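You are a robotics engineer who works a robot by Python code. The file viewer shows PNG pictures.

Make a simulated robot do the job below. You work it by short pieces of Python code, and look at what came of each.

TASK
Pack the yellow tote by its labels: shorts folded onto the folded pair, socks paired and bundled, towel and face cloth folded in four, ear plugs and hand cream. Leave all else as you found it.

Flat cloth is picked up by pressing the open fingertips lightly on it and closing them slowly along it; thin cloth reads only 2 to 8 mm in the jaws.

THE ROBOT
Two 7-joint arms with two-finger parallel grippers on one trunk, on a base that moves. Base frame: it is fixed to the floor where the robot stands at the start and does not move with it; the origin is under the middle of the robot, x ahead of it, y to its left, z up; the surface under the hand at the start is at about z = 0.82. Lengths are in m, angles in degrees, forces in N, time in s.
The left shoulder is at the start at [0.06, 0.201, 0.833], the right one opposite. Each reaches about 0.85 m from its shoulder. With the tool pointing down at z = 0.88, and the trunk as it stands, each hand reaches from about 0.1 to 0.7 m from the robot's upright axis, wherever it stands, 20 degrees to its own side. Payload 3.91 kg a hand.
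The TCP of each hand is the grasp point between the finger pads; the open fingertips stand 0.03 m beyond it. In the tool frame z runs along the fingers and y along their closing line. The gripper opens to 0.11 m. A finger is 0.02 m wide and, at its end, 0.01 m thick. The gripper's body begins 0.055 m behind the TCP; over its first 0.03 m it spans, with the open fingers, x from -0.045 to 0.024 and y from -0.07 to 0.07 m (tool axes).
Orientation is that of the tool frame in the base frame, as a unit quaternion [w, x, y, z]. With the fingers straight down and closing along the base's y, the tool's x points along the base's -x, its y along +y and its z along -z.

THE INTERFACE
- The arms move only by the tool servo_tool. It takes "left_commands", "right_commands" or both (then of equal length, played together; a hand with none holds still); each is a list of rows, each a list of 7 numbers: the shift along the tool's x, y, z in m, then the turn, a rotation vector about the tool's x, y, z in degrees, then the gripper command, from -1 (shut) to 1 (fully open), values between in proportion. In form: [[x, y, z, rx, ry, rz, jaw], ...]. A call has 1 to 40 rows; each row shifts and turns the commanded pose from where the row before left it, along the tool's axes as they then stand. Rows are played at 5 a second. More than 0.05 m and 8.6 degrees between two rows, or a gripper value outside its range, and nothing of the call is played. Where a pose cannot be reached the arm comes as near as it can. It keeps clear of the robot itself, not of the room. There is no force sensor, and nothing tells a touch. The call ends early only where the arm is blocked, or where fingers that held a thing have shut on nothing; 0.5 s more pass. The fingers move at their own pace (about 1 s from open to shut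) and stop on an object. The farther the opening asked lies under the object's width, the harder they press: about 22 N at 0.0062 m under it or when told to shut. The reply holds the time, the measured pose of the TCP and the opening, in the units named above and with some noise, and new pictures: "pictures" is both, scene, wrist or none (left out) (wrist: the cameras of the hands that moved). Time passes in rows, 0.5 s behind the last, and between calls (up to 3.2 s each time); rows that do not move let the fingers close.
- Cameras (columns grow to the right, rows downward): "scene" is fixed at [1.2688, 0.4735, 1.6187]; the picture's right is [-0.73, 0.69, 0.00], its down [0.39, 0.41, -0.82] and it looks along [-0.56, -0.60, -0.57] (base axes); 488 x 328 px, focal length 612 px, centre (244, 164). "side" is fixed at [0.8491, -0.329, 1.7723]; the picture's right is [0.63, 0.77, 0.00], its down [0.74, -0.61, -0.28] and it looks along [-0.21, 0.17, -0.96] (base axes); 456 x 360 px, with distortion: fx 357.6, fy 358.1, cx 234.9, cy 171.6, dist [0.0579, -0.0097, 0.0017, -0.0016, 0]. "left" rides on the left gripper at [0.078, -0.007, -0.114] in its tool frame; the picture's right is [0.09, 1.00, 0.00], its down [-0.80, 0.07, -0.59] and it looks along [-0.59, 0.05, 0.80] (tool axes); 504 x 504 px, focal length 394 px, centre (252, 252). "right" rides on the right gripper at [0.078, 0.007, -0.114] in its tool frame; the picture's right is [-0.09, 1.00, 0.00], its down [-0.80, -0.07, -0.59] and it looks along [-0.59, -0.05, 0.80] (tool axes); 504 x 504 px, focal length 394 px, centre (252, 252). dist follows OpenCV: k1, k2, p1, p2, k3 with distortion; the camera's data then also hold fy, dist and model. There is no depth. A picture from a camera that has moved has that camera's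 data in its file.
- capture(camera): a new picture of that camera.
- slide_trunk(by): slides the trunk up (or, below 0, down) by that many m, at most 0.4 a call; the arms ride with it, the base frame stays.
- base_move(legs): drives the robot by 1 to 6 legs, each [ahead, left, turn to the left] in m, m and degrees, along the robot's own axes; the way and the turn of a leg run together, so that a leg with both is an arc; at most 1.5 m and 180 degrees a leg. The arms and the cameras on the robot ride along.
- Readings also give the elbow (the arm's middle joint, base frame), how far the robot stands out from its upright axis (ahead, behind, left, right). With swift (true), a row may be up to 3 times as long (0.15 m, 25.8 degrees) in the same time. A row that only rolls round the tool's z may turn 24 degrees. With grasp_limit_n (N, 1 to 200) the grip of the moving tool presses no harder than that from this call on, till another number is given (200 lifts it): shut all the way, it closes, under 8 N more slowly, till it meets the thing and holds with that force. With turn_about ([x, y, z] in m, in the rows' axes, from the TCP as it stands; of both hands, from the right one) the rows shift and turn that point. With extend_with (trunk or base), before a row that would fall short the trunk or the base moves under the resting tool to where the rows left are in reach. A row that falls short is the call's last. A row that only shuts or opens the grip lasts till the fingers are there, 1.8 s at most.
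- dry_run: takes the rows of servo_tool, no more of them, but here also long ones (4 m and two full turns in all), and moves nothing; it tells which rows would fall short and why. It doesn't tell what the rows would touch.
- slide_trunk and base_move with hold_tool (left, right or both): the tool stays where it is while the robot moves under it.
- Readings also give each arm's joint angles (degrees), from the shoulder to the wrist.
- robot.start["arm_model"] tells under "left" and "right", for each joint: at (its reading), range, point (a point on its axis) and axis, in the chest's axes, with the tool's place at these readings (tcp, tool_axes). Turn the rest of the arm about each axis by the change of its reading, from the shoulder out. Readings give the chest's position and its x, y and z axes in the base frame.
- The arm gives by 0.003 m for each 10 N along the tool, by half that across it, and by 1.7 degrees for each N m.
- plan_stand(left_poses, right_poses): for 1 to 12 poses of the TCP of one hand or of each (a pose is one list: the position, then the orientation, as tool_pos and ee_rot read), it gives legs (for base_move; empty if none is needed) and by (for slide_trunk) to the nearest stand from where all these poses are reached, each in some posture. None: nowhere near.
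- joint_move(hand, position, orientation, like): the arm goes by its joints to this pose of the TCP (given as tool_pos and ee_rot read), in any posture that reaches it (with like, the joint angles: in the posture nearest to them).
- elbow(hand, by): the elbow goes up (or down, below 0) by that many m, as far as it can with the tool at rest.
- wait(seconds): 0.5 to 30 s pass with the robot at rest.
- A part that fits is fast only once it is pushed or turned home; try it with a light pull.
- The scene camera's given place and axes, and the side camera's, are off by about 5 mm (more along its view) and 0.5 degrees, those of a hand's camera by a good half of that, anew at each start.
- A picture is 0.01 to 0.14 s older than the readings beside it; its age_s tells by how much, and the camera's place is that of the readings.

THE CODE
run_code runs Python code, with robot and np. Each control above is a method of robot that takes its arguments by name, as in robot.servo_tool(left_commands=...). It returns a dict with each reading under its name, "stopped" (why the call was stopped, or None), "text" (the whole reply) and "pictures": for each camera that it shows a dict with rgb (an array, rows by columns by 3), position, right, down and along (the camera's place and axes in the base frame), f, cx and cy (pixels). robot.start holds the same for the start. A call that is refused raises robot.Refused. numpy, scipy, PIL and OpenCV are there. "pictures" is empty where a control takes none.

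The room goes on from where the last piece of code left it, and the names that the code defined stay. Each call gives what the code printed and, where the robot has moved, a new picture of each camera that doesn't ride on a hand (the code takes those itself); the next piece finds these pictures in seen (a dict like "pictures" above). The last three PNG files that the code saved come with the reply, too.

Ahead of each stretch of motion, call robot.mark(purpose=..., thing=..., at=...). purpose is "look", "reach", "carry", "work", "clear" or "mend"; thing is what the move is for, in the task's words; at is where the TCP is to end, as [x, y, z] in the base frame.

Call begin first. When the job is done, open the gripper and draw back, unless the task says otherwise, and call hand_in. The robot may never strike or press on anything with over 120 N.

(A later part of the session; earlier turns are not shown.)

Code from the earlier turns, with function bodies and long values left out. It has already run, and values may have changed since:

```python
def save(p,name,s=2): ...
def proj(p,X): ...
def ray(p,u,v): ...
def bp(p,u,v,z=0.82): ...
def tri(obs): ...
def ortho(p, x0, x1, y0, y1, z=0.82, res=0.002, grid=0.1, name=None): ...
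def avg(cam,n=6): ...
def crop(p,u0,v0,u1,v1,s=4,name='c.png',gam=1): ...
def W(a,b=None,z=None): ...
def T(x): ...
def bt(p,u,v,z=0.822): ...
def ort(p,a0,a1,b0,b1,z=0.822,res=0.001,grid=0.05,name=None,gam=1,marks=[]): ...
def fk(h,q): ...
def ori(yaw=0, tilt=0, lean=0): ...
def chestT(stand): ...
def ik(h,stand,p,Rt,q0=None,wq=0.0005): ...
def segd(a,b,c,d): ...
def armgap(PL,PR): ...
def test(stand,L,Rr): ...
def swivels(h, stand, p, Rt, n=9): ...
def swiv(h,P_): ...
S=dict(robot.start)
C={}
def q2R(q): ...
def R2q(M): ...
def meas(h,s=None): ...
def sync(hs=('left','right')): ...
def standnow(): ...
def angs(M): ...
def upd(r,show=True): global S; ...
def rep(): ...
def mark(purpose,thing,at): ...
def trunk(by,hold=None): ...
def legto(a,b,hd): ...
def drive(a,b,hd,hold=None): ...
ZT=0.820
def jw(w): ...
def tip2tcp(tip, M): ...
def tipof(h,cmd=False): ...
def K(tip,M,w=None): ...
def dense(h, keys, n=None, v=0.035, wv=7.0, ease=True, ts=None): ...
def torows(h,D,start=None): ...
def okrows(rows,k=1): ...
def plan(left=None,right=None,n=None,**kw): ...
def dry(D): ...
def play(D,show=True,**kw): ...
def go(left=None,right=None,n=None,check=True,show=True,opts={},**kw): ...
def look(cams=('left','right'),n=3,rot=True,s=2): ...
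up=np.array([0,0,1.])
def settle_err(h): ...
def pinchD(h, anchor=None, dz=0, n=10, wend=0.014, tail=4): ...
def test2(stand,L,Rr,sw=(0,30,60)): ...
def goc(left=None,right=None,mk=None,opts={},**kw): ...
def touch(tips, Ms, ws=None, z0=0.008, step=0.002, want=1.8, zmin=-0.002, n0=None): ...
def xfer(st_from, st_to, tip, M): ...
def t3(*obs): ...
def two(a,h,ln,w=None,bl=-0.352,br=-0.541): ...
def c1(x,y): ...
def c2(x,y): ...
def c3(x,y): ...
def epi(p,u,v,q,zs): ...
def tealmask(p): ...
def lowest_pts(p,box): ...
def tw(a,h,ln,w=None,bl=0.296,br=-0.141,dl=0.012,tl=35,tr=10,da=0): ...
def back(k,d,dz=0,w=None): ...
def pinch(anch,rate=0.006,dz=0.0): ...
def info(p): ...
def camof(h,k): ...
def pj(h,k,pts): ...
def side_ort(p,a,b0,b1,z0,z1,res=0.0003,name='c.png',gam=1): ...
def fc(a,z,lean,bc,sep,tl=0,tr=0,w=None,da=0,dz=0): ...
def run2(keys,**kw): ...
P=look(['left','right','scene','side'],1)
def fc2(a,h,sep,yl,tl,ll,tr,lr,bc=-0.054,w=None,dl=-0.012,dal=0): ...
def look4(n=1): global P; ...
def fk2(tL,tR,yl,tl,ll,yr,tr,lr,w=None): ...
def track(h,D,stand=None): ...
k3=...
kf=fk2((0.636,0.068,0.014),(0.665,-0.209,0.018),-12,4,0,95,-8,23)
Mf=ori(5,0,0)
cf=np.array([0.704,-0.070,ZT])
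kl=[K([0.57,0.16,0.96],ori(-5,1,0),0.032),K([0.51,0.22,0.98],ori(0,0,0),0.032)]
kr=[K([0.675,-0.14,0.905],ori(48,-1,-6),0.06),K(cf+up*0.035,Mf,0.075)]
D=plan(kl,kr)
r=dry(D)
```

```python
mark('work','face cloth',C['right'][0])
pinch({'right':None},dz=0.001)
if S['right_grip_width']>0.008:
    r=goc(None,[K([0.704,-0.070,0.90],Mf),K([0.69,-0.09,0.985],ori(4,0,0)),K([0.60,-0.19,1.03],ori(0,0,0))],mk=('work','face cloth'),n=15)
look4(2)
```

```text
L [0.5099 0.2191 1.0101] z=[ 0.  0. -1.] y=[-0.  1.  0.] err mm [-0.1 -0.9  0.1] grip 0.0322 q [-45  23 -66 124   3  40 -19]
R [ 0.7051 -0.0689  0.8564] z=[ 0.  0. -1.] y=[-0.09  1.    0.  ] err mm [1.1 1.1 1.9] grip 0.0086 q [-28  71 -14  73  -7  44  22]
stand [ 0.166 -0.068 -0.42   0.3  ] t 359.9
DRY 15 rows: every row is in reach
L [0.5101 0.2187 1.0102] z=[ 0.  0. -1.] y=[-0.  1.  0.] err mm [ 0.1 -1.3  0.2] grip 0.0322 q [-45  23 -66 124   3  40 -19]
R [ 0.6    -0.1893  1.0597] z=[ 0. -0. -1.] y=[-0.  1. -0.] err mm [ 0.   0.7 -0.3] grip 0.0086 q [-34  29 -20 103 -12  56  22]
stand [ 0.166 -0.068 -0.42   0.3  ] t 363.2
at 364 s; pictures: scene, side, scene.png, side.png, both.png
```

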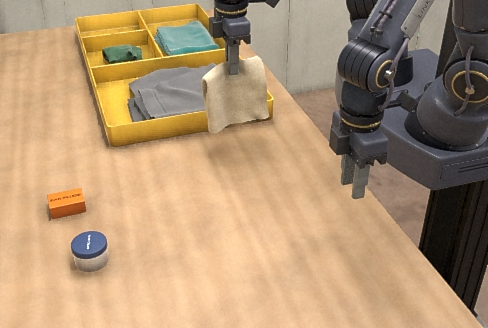

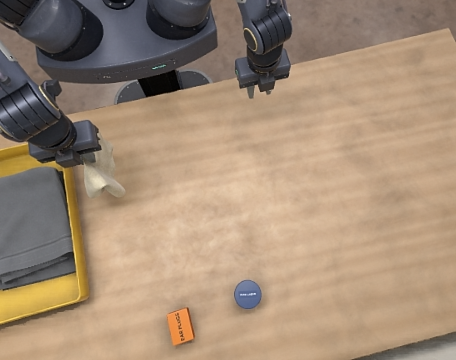

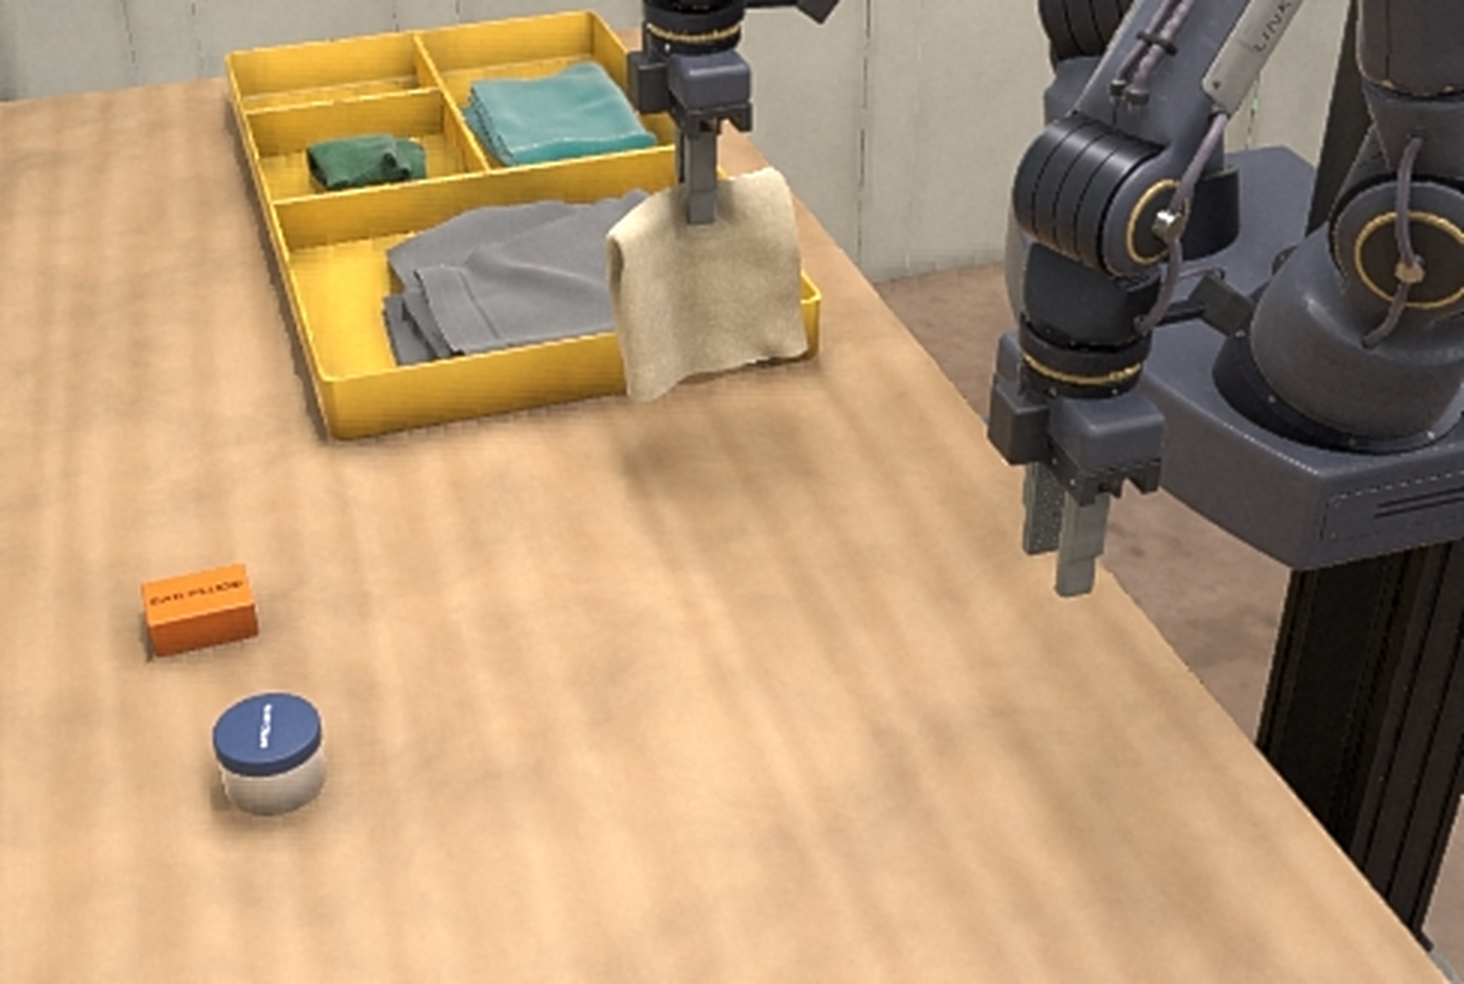

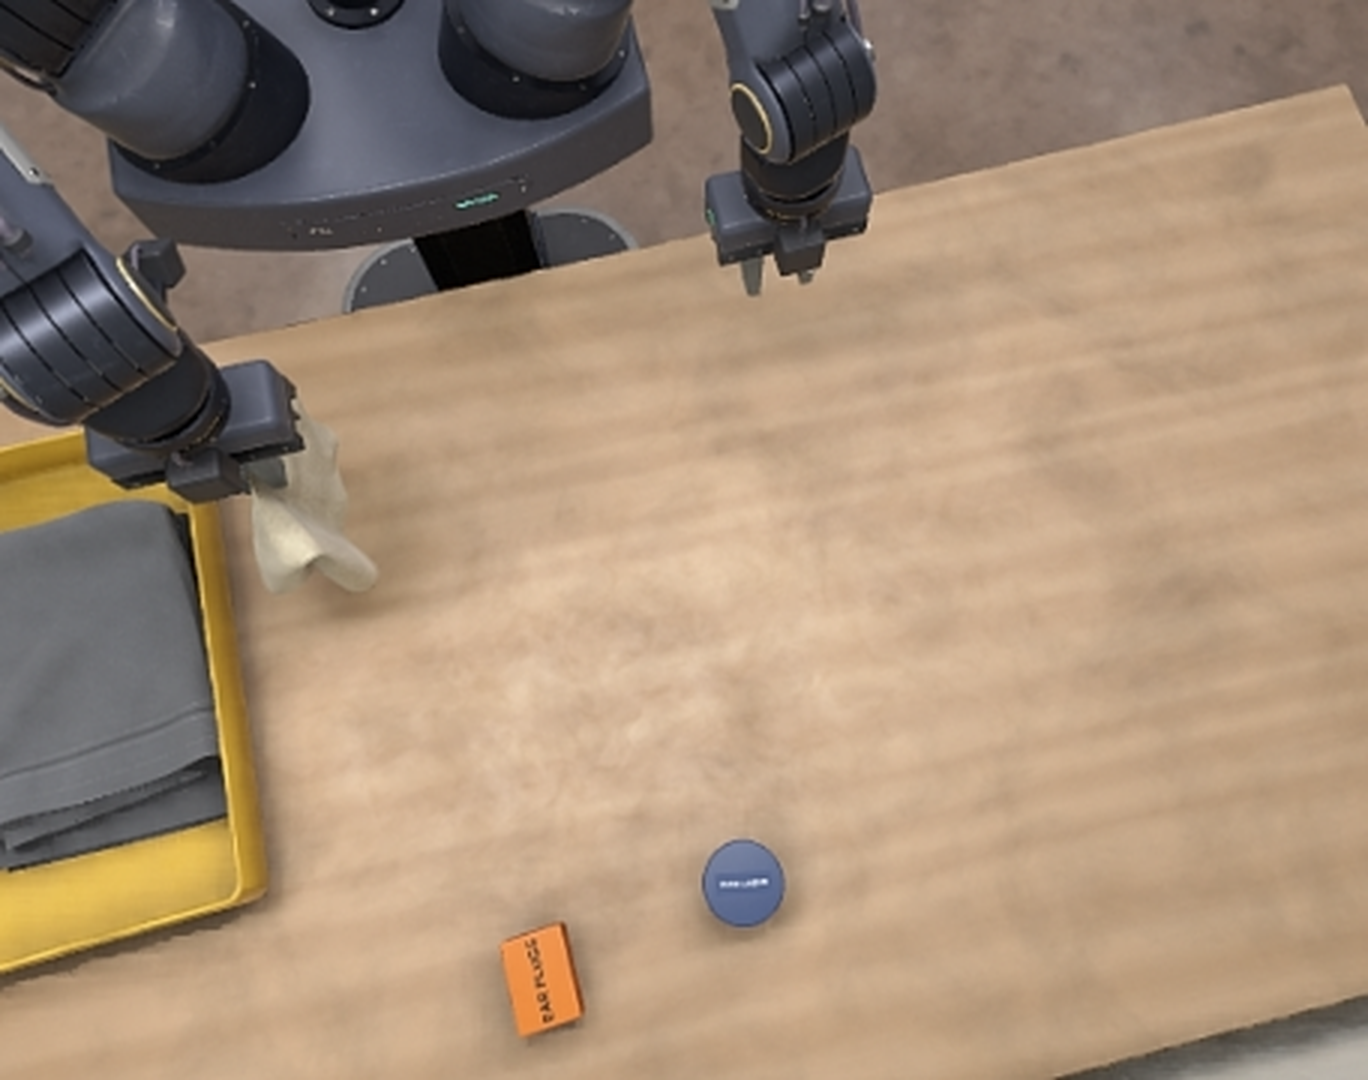

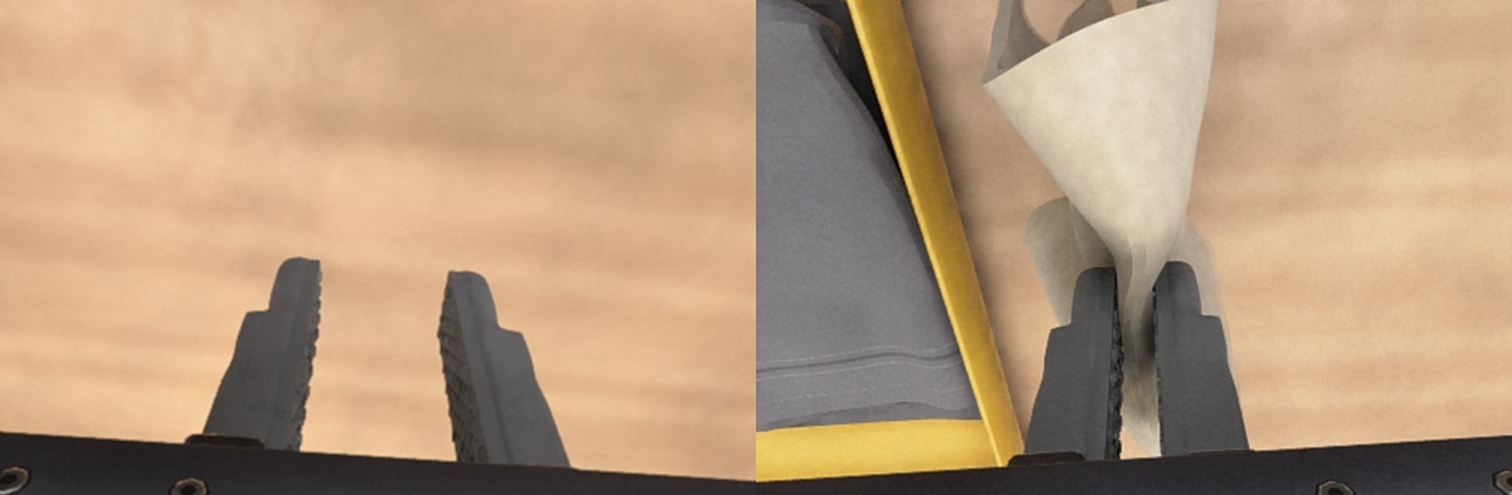

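```python
P=look(['right','scene','side'],4)
crop(P['scene'],195,45,280,140,10,'c1.png',1.2); crop(P['side'],70,130,135,205,13,'c2.png',1.2); crop(P['right'],130,0,370,320,3,'c3.png',1.2)
t3((P['scene'],213.5,133),(P['side'],121,195.5))
t3((P['scene'],268,117.5),(P['side'],112,146))
```

```text
[ 0.6511 -0.1661  0.8945] [[-1.2, 0.4], [-0.1, -1.1]]
[ 0.5231 -0.163   0.9124] [[-1.4, 0.6], [-0.2, -1.3]]
at 365 s; pictures: c1.png, c2.png, c3.png
```

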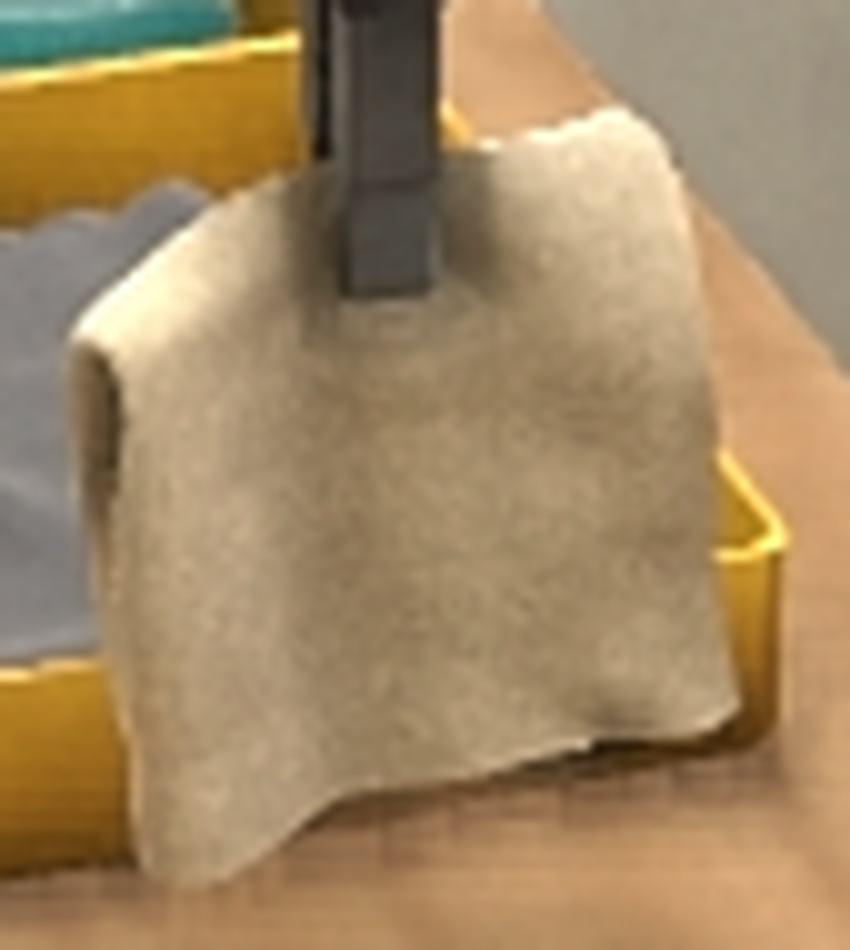

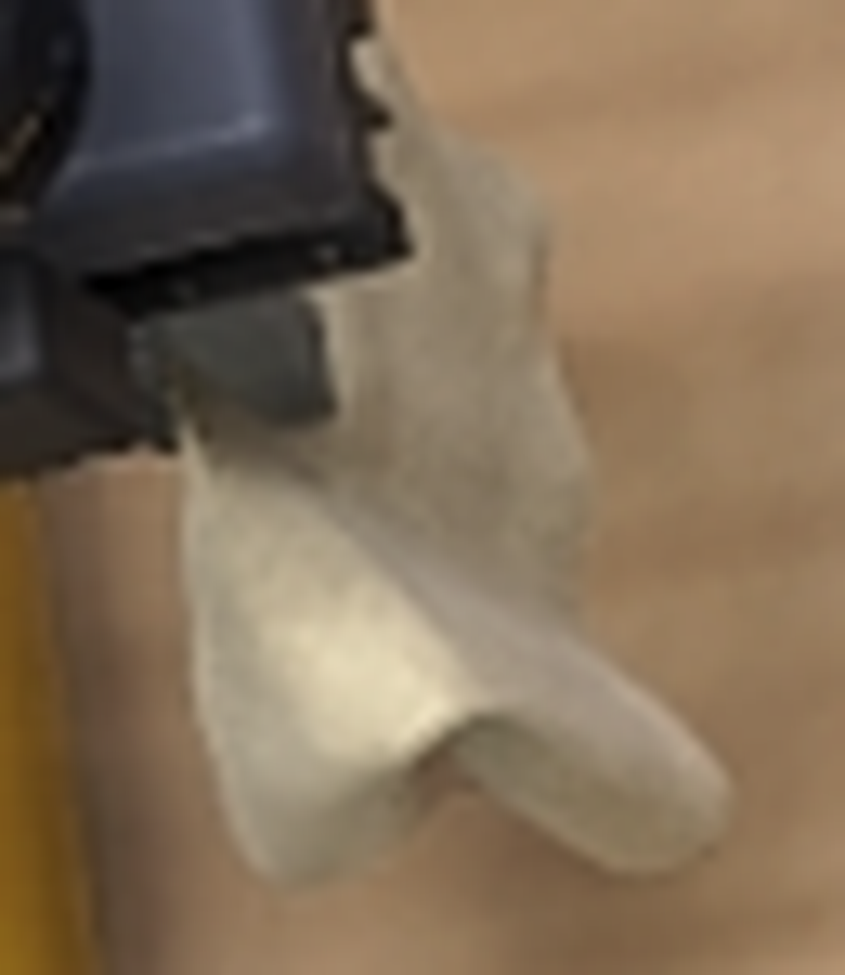

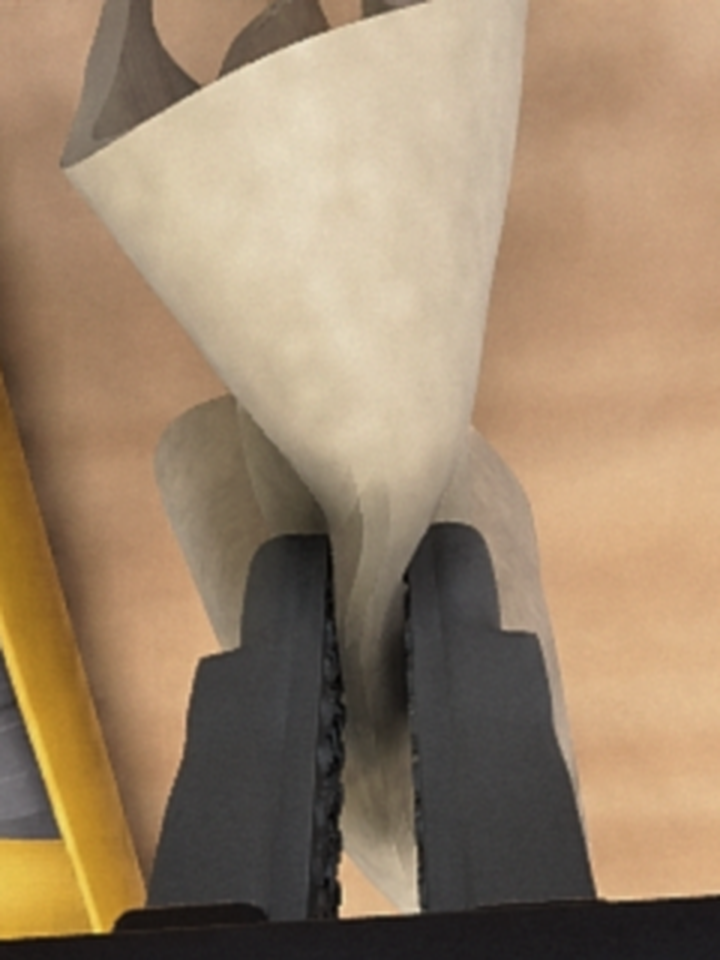

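```python
mark('carry','face cloth',[0.614,-0.54,1.06])
drive(0.18,-0.42,0)
r=goc(None,[K([0.575,-0.70,1.03],ori(0,0,-18)),K([0.558,-0.845,1.005],ori(0,0,-45)),K([0.558,-0.862,0.992],ori(0,0,-50))],mk=('carry','face cloth'),n=16)
P=look(['right','scene'],1)
crop(P['scene'],130,0,240,70,9,'c1.png')
```

```text
leg [ 0.015 -0.352  0.42 ]
L [ 0.5216 -0.1329  1.0103] z=[ 0.  0. -1.] y=[-0.01  1.    0.  ] err mm [0. 0. 0.] grip 0.0322 q [-45  23 -66 124   3  40 -19]
R [ 0.617  -0.5404  1.0595] z=[ 0.  0. -1.] y=[-0.01  1.    0.  ] err mm [0. 0. 0.] grip 0.0086 q [-33  29 -20 103 -12  55  22]
stand [ 0.18  -0.422  0.38   0.3  ] t 367.8
DRY 16 rows: every row is in reach
L [ 0.5216 -0.1327  1.0102] z=[ 0.  0. -1.] y=[-0.01  1.    0.  ] err mm [ 0.   0.2 -0.1] grip 0.0322 q [-45  23 -66 124   3  39 -19]
R [ 0.5585 -0.839   1.0113] z=[ 0.   -0.77 -0.64] y=[-0.    0.64 -0.77] err mm [0.5 0.  0. ] grip 0.0081 q [-30  38 -49 121 -72  43  51]
stand [ 0.18  -0.422  0.38   0.3  ] t 371.5
at 372 s; pictures: scene, side, right.png, scene.png, c1.png
```

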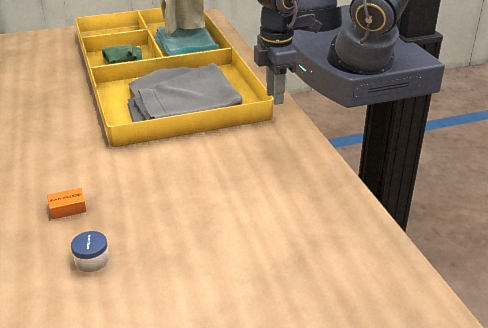

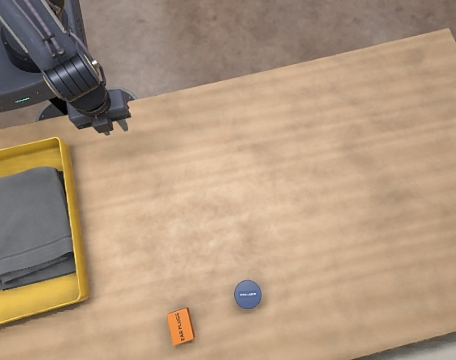

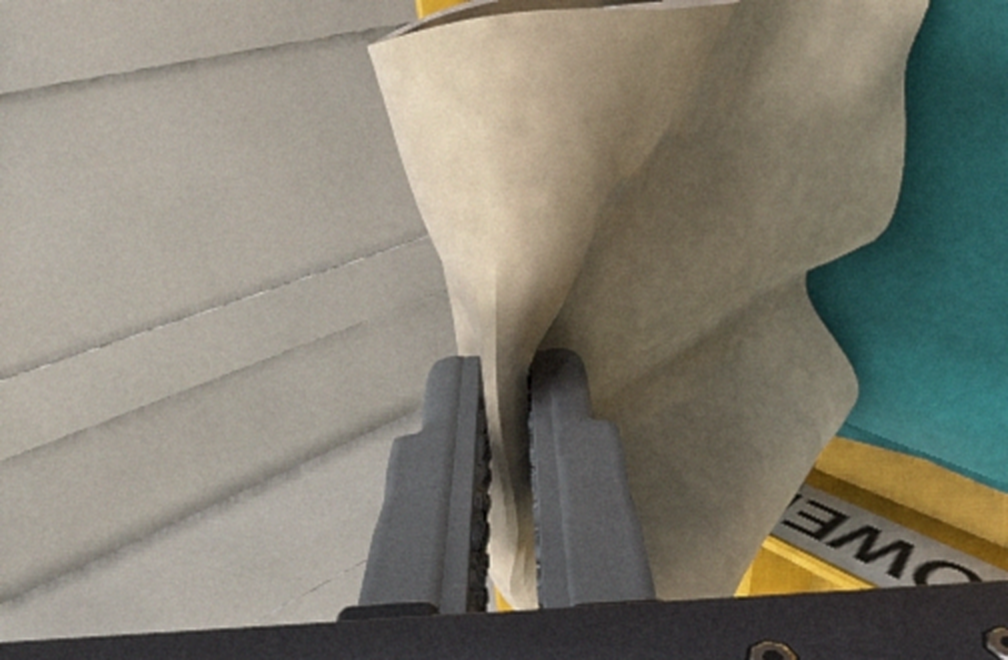

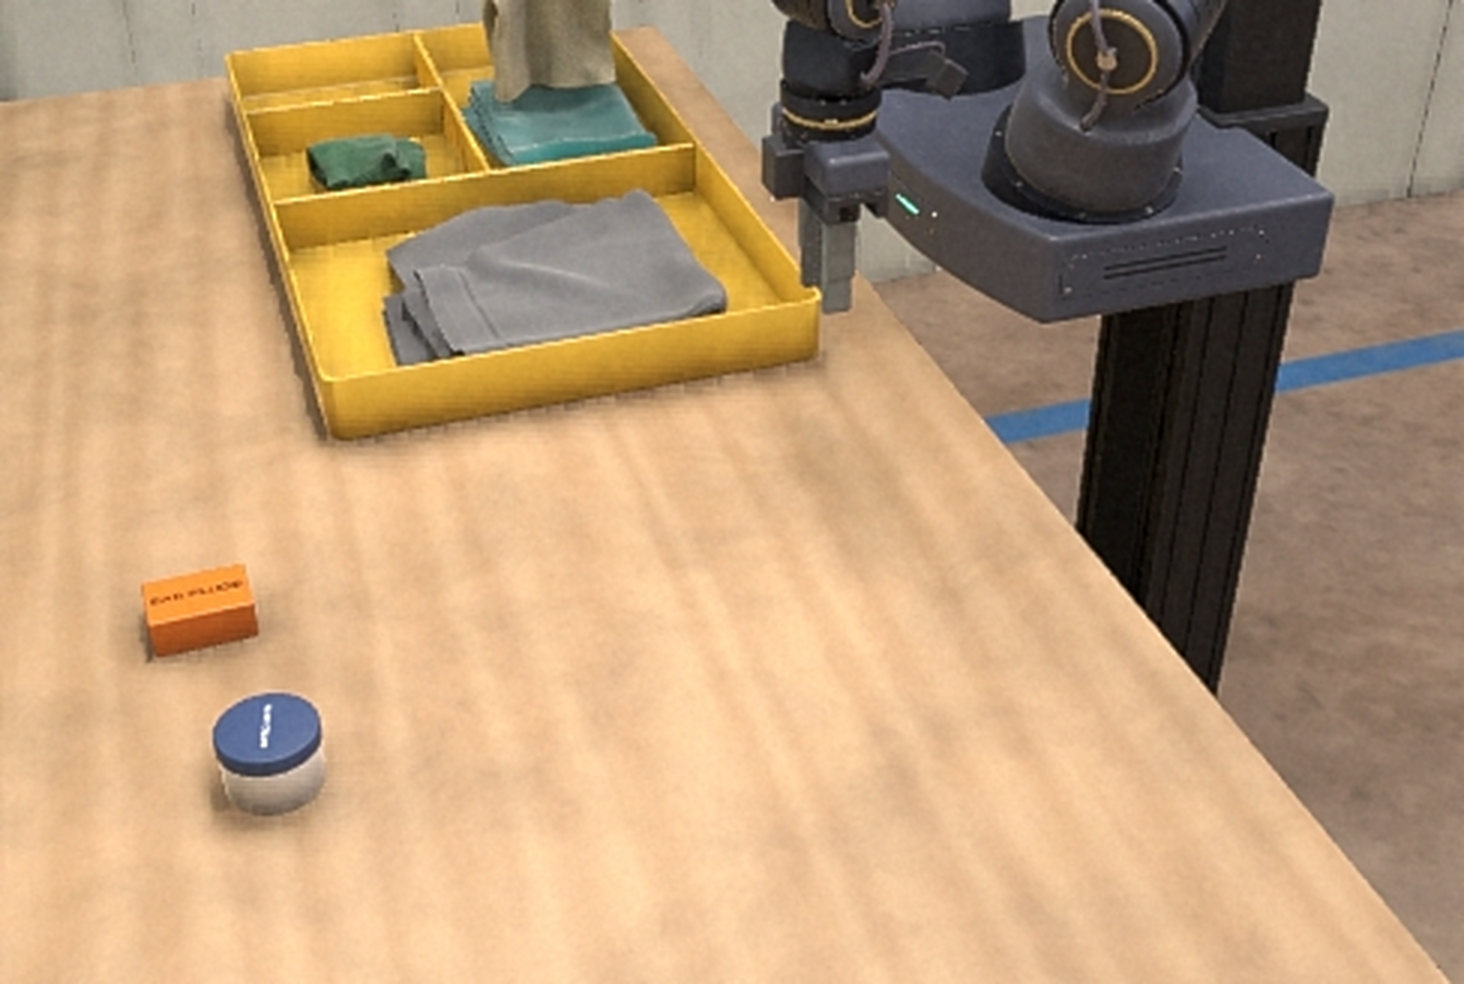

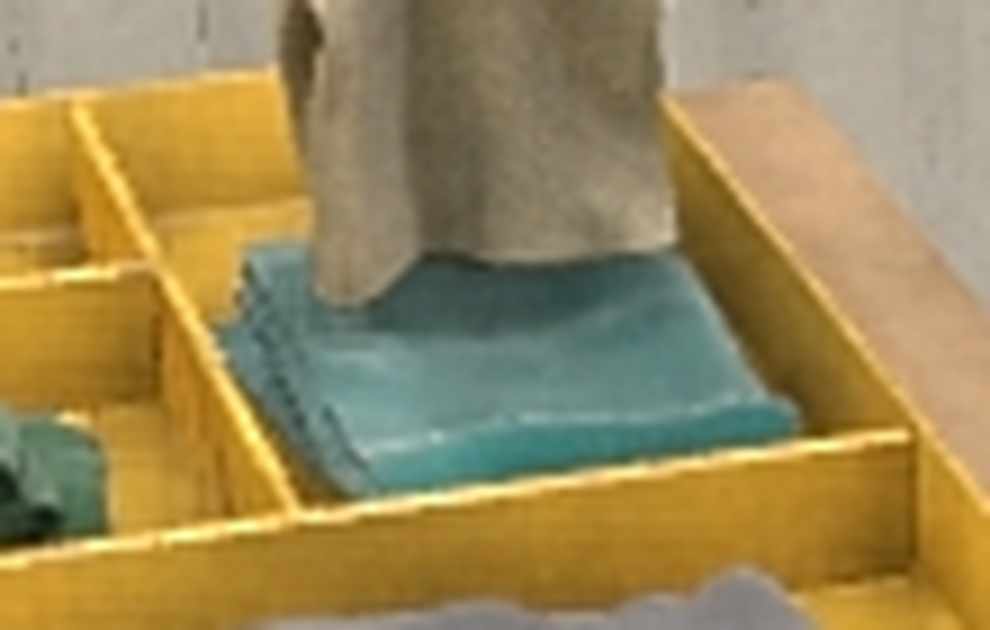

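```python
epi(P['right'],429,197,P['scene'],[0.85,0.86,0.87,0.88]); print(130+350/9,305/9)
epi(P['right'],403,138,P['scene'],[0.85,0.86,0.87,0.88]); print(130+425/9,252/9)
epi(P['right'],448,105,P['scene'],[0.85,0.86,0.87,0.88]); print(130+500/9,266/9)
epi(P['right'],463,3,P['scene'],[0.85,0.86,0.87,0.88]); print(130+675/9,246/9)
print(proj(P['scene'],W(np.array([[0.635,-0.958,0.845]]))),130+247/9,247/9)
```

```text
0.85 [ 0.6155 -0.855   0.85  ] [164.7  34.9]
0.86 [ 0.6096 -0.8503  0.86  ] [166.6  32.3]
0.87 [ 0.6037 -0.8455  0.87  ] [168.5  29.6]
0.88 [ 0.5978 -0.8408  0.88  ] [170.5  26.9]
168.88888888888889 33.888888888888886
0.85 [ 0.5812 -0.8797  0.85  ] [173.5  30.7]
0.86 [ 0.5768 -0.8739  0.86  ] [175.1  28.3]
0.87 [ 0.5724 -0.8681  0.87  ] [176.6  25.8]
0.88 [ 0.568  -0.8623  0.88  ] [178.2  23.3]
177.22222222222223 28.0
0.85 [ 0.5561 -0.8549  0.85  ] [182.9  32.7]
0.86 [ 0.5528 -0.8502  0.86  ] [184.1  30.1]
0.87 [ 0.5495 -0.8455  0.87  ] [185.3  27.6]
0.88 [ 0.5462 -0.8407  0.88  ] [186.5  25. ]
185.55555555555554 29.555555555555557
0.85 [ 0.5067 -0.8578  0.85  ] [197.6  30.4]
0.86 [ 0.5056 -0.853   0.86  ] [198.2  28. ]
0.87 [ 0.5044 -0.8482  0.87  ] [198.8  25.6]
0.88 [ 0.5033 -0.8433  0.88  ] [199.4  23.1]
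205.0 27.333333333333332
[[152.4301  25.3983]] 157.44444444444446 27.444444444444443
at 372 s; pictures: none, as the robot has not moved
```

```python
A_=0.558
ks=[K([A_,-0.915,0.99],ori(0,0,-50)),K([A_,-0.935,0.978],ori(0,0,-50))]
r=goc(None,ks,mk=('carry','face cloth'),n=6)
ks=[K([A_,-0.905,0.968],ori(0,0,-50)),K([A_,-0.865,0.955],ori(0,0,-50)),K([A_,-0.827,0.928],ori(0,0,-49)),K([A_,-0.797,0.895],ori(0,0,-47)),K([A_,-0.783,0.875],ori(0,0,-45))]
r=goc(None,ks,mk=('carry','face cloth'),n=16)
P=look(['right','scene'],2)
crop(P['scene'],130,0,240,70,9,'c1.png')
```

```text
DRY 6 rows: every row is in reach
L [ 0.5216 -0.1329  1.0104] z=[ 0.  0. -1.] y=[-0.01  1.    0.  ] err mm [0.  0.  0.1] grip 0.0322 q [-45  23 -66 124   3  39 -19]
R [ 0.5576 -0.9125  0.997 ] z=[ 0.   -0.77 -0.64] y=[-0.    0.64 -0.77] err mm [-0.4 -0.4 -0.3] grip 0.0081 q [-19  40 -53 117 -80  34  51]
stand [ 0.18  -0.422  0.38   0.3  ] t 373.9
DRY 16 rows: every row is in reach
L [ 0.5216 -0.1325  1.0102] z=[ 0.  0. -1.] y=[-0.01  1.    0.  ] err mm [ 0.   0.4 -0.1] grip 0.0322 q [-45  23 -66 124   3  39 -19]
R [ 0.5583 -0.7613  0.8969] z=[ 0.   -0.71 -0.71] y=[ 0.    0.71 -0.71] err mm [0.3 0.4 0.7] grip 0.0081 q [-28  59 -39 120 -69  35  71]
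stand [ 0.18  -0.422  0.38   0.3  ] t 377.6
at 378 s; pictures: scene, side, right.png, scene.png, c1.png
```

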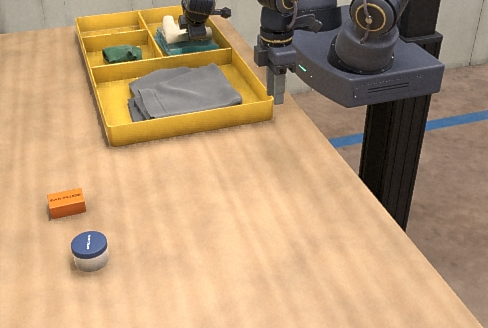

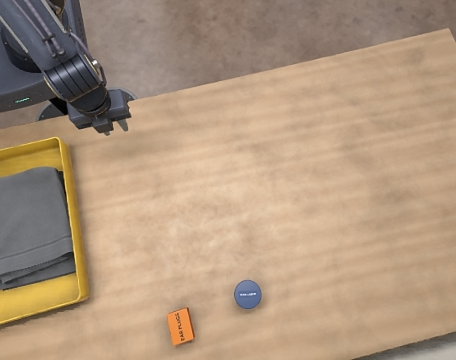

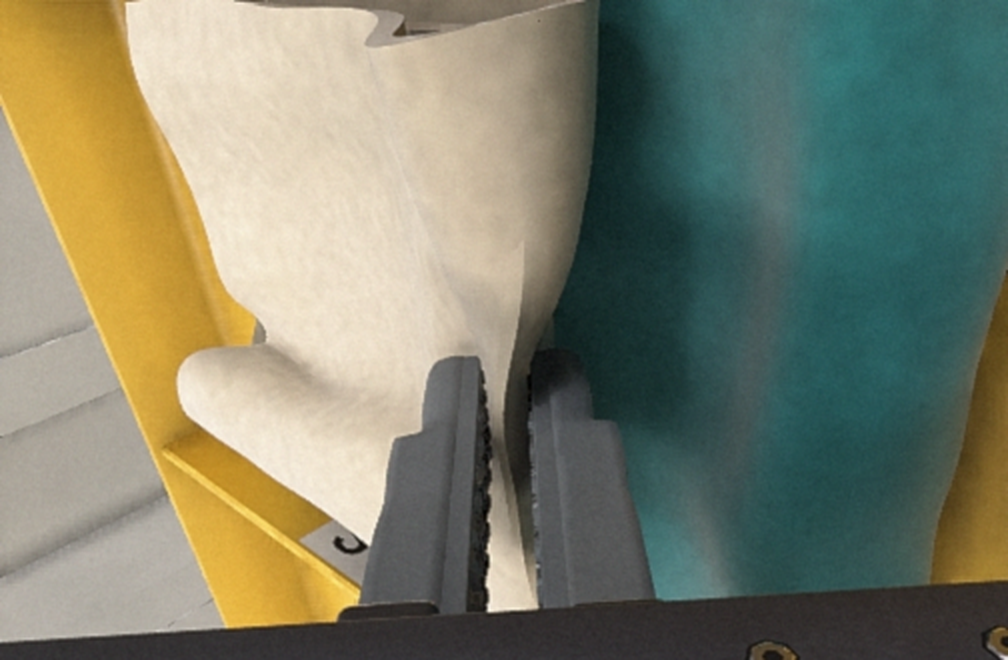

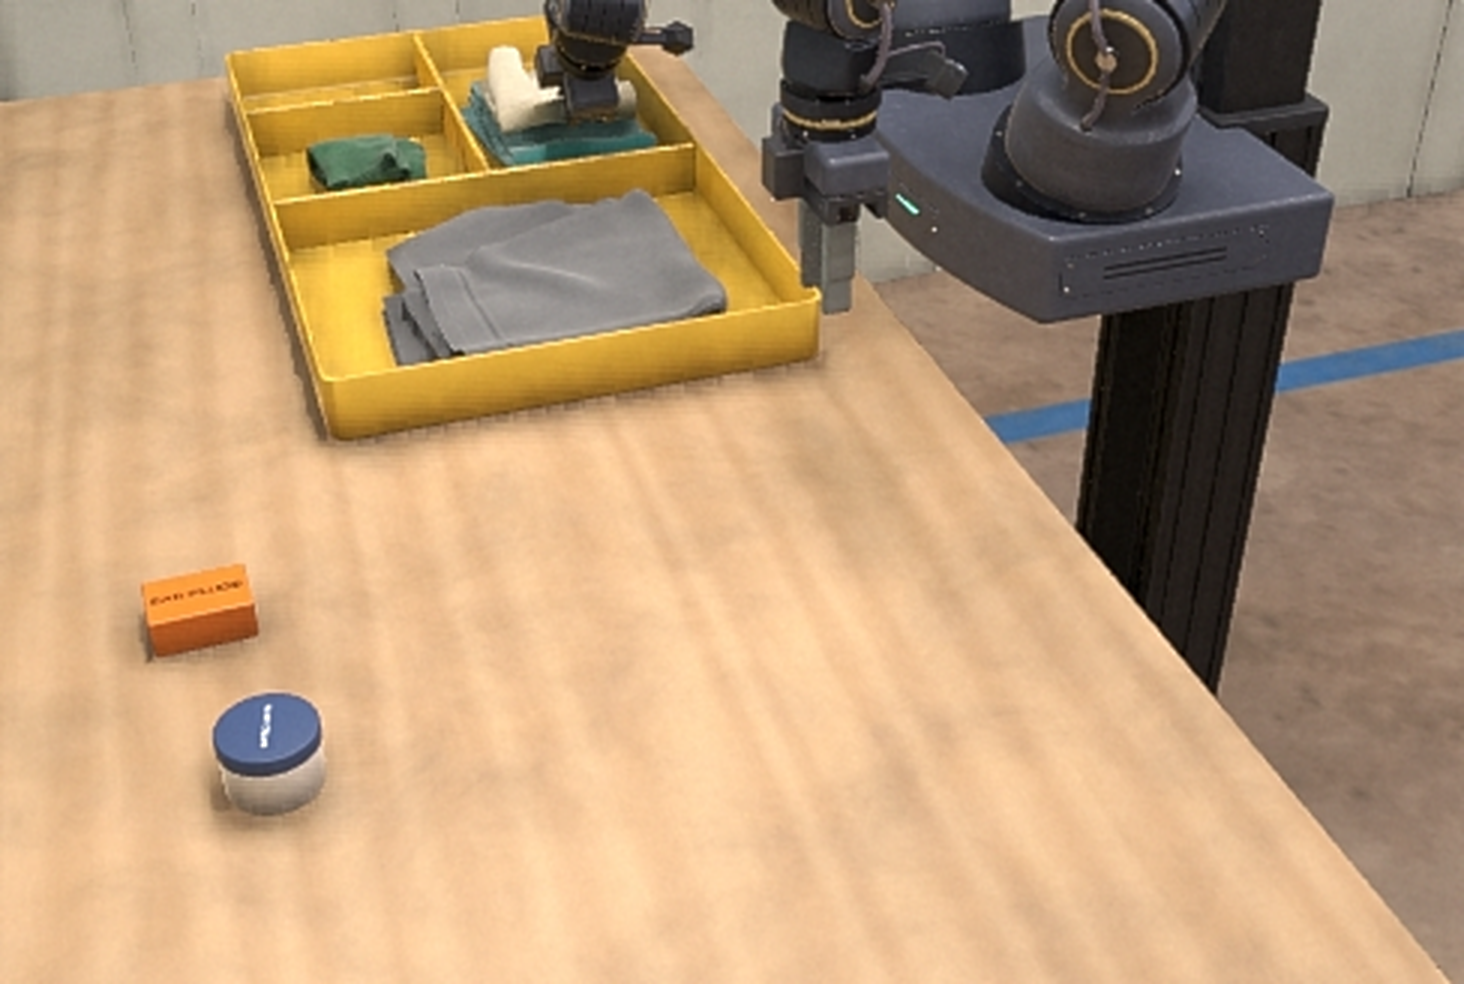

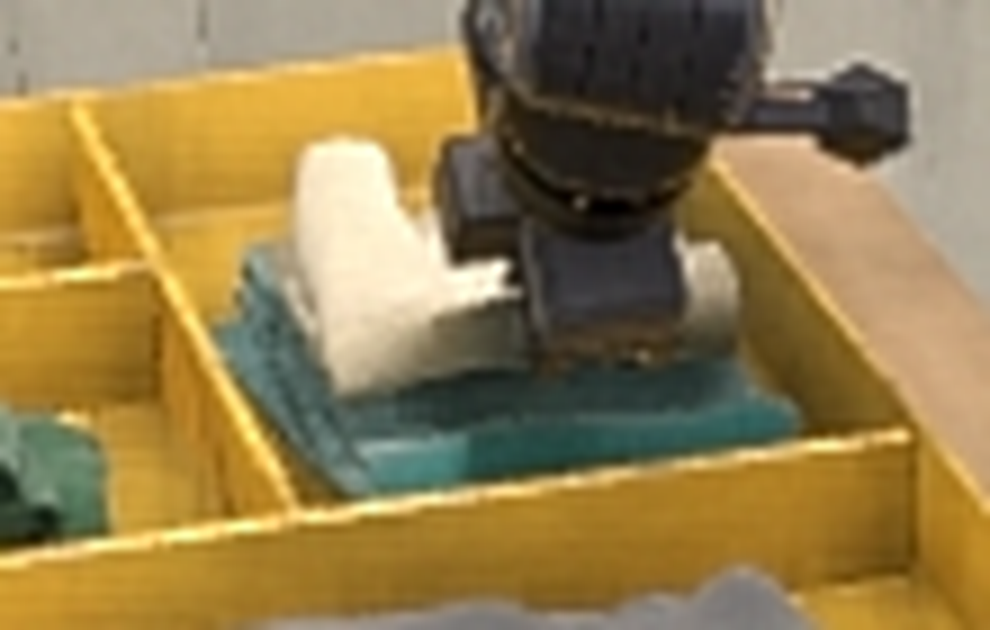

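```python
k0=(C['right'][0],C['right'][1],0.044)
mark('clear','face cloth',back(k0,0.08)[0])
go(right=[k0],n=3,show=False)
go(right=[back(k0,0.03,0.0),back(k0,0.06,0.003),K([0.555,-0.715,0.965],ori(0,0,-35),0.044)],n=8)
P=look(['right','scene'],3)
crop(P['scene'],130,0,240,70,9,'c1.png')
```

```text
L [ 0.5215 -0.1325  1.0102] z=[ 0.  0. -1.] y=[-0.01  1.    0.  ] err mm [-0.1  0.4 -0.1] grip 0.0322 q [-45  23 -65 124   3  39 -19]
R [ 0.5553 -0.6979  0.9891] z=[ 0.   -0.58 -0.82] y=[-0.    0.82 -0.58] err mm [ 0.3 -0.1 -0.5] grip 0.0445 q [-34  36 -30 122 -53  50  51]
stand [ 0.18  -0.422  0.38   0.3  ] t 381.6
at 382 s; pictures: scene, side, right.png, scene.png, c1.png
```

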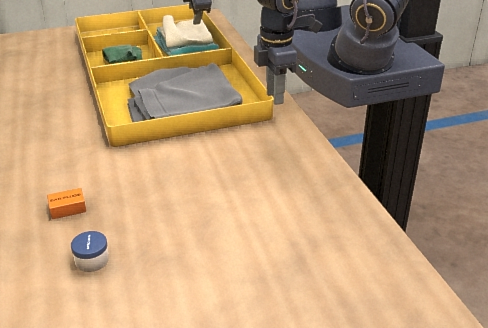

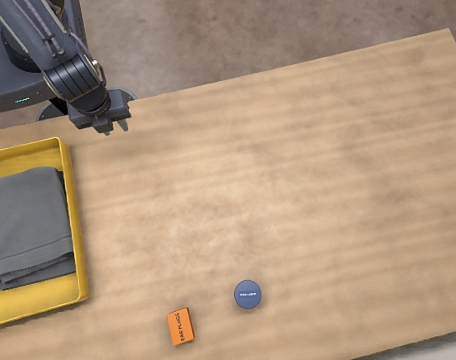

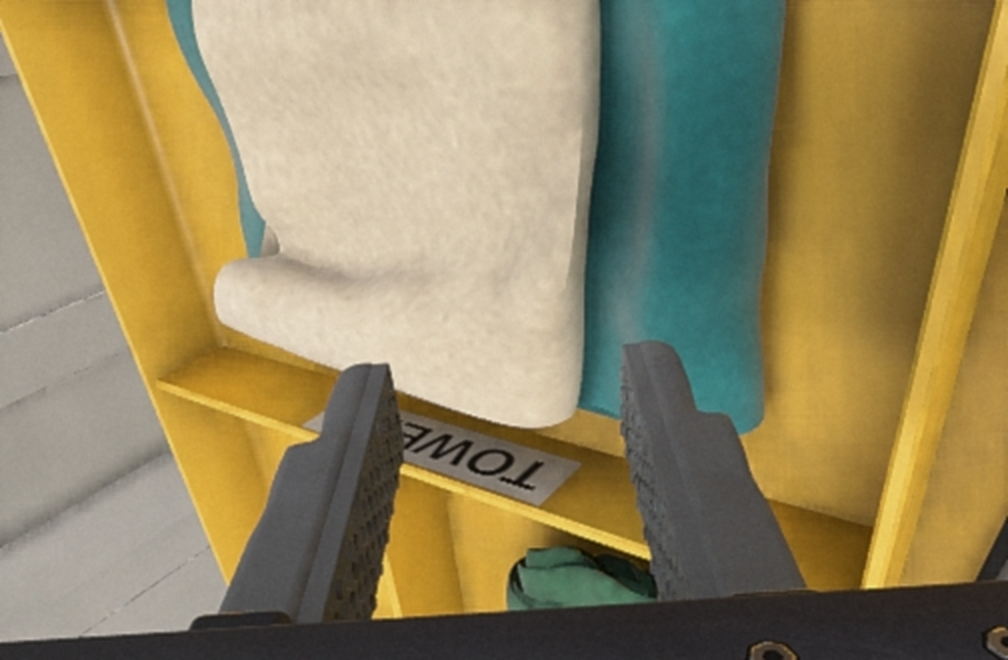

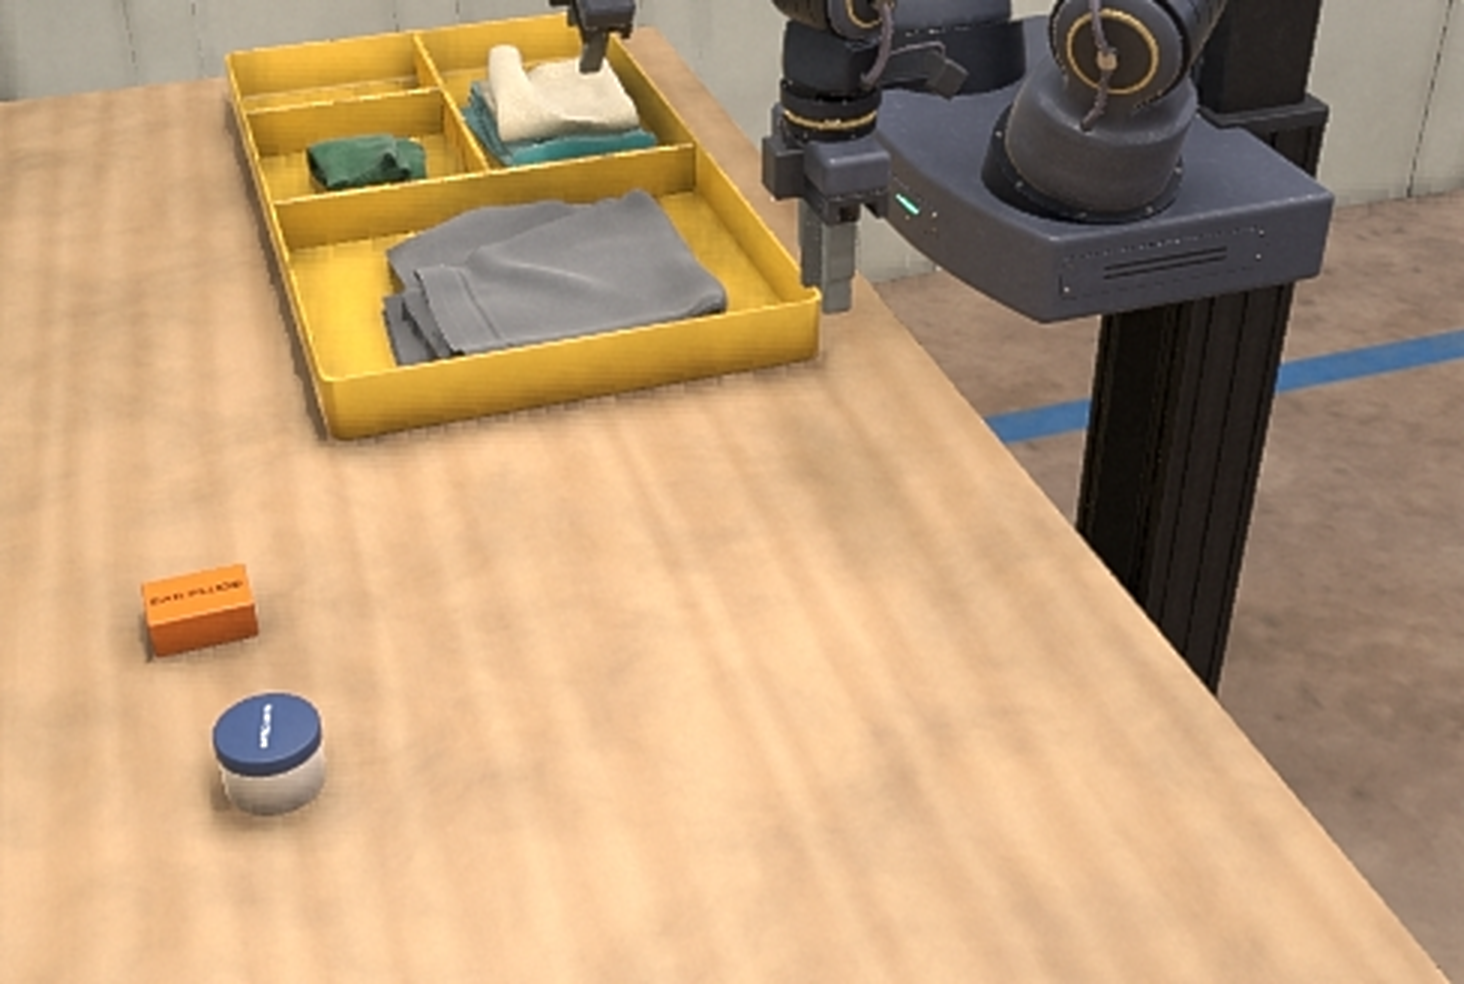

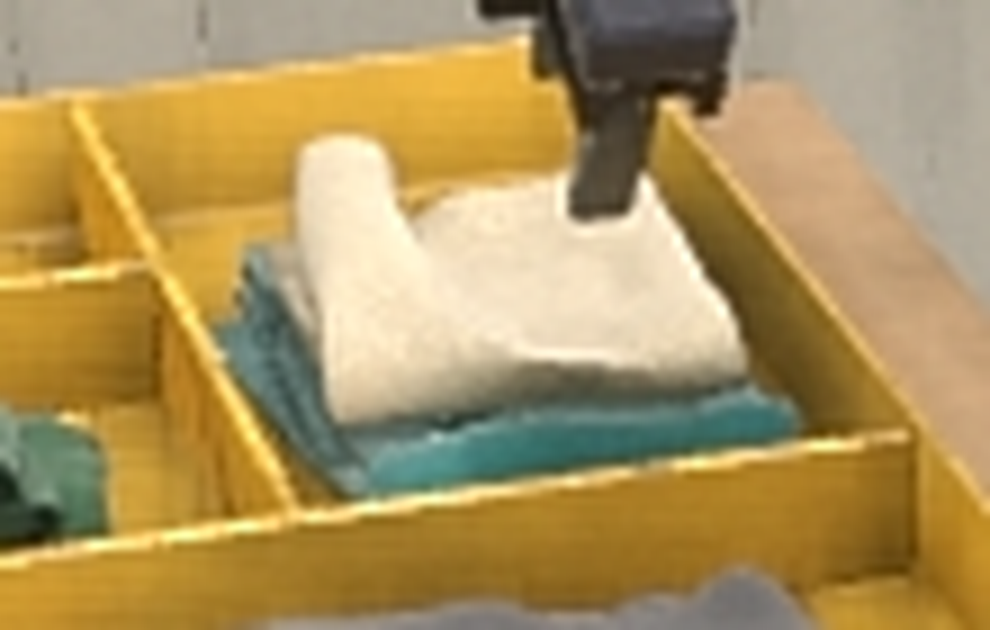

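```python
PR5=avg('right',6); PS5=avg('scene',8)
crop(PR5,80,60,320,240,4.5,'c1.png',1.6); crop(PS5,150,8,222,56,14,'c2.png',1.8)
print('tube end'); epi(PR5,108,148,PS5,[0.87,0.88,0.89,0.90,0.91])
print('fold far end'); epi(PR5,280,208,PS5,[0.85,0.86,0.87])
print('lower corner'); epi(PR5,133,118,PS5,[0.85,0.86,0.87])
ort(PR5,0.44,0.70,-1.02,-0.66,z=0.865,res=0.0004,name='top.png',gam=1.5)
```

```text
tube end
0.87 [ 0.6082 -0.9548  0.87  ] [160.   17.6]
0.88 [ 0.6019 -0.9389  0.88  ] [162.7  16.1]
0.89 [ 0.5955 -0.9231  0.89  ] [165.4  14.6]
0.9 [ 0.5892 -0.9072  0.9   ] [168.2  13.1]
0.91 [ 0.5829 -0.8913  0.91  ] [171.   11.6]
fold far end
0.85 [ 0.6369 -0.7765  0.85  ] [163.2  45.4]
0.86 [ 0.6299 -0.7699  0.86  ] [165.7  42.9]
0.87 [ 0.6229 -0.7633  0.87  ] [168.2  40.3]
lower corner
0.85 [ 0.5834 -0.932   0.85  ] [169.3  24.9]
0.86 [ 0.5787 -0.9186  0.86  ] [171.4  23.4]
0.87 [ 0.5741 -0.9051  0.87  ] [173.5  21.7]
at 382 s; pictures: c1.png, c2.png, top.png
```

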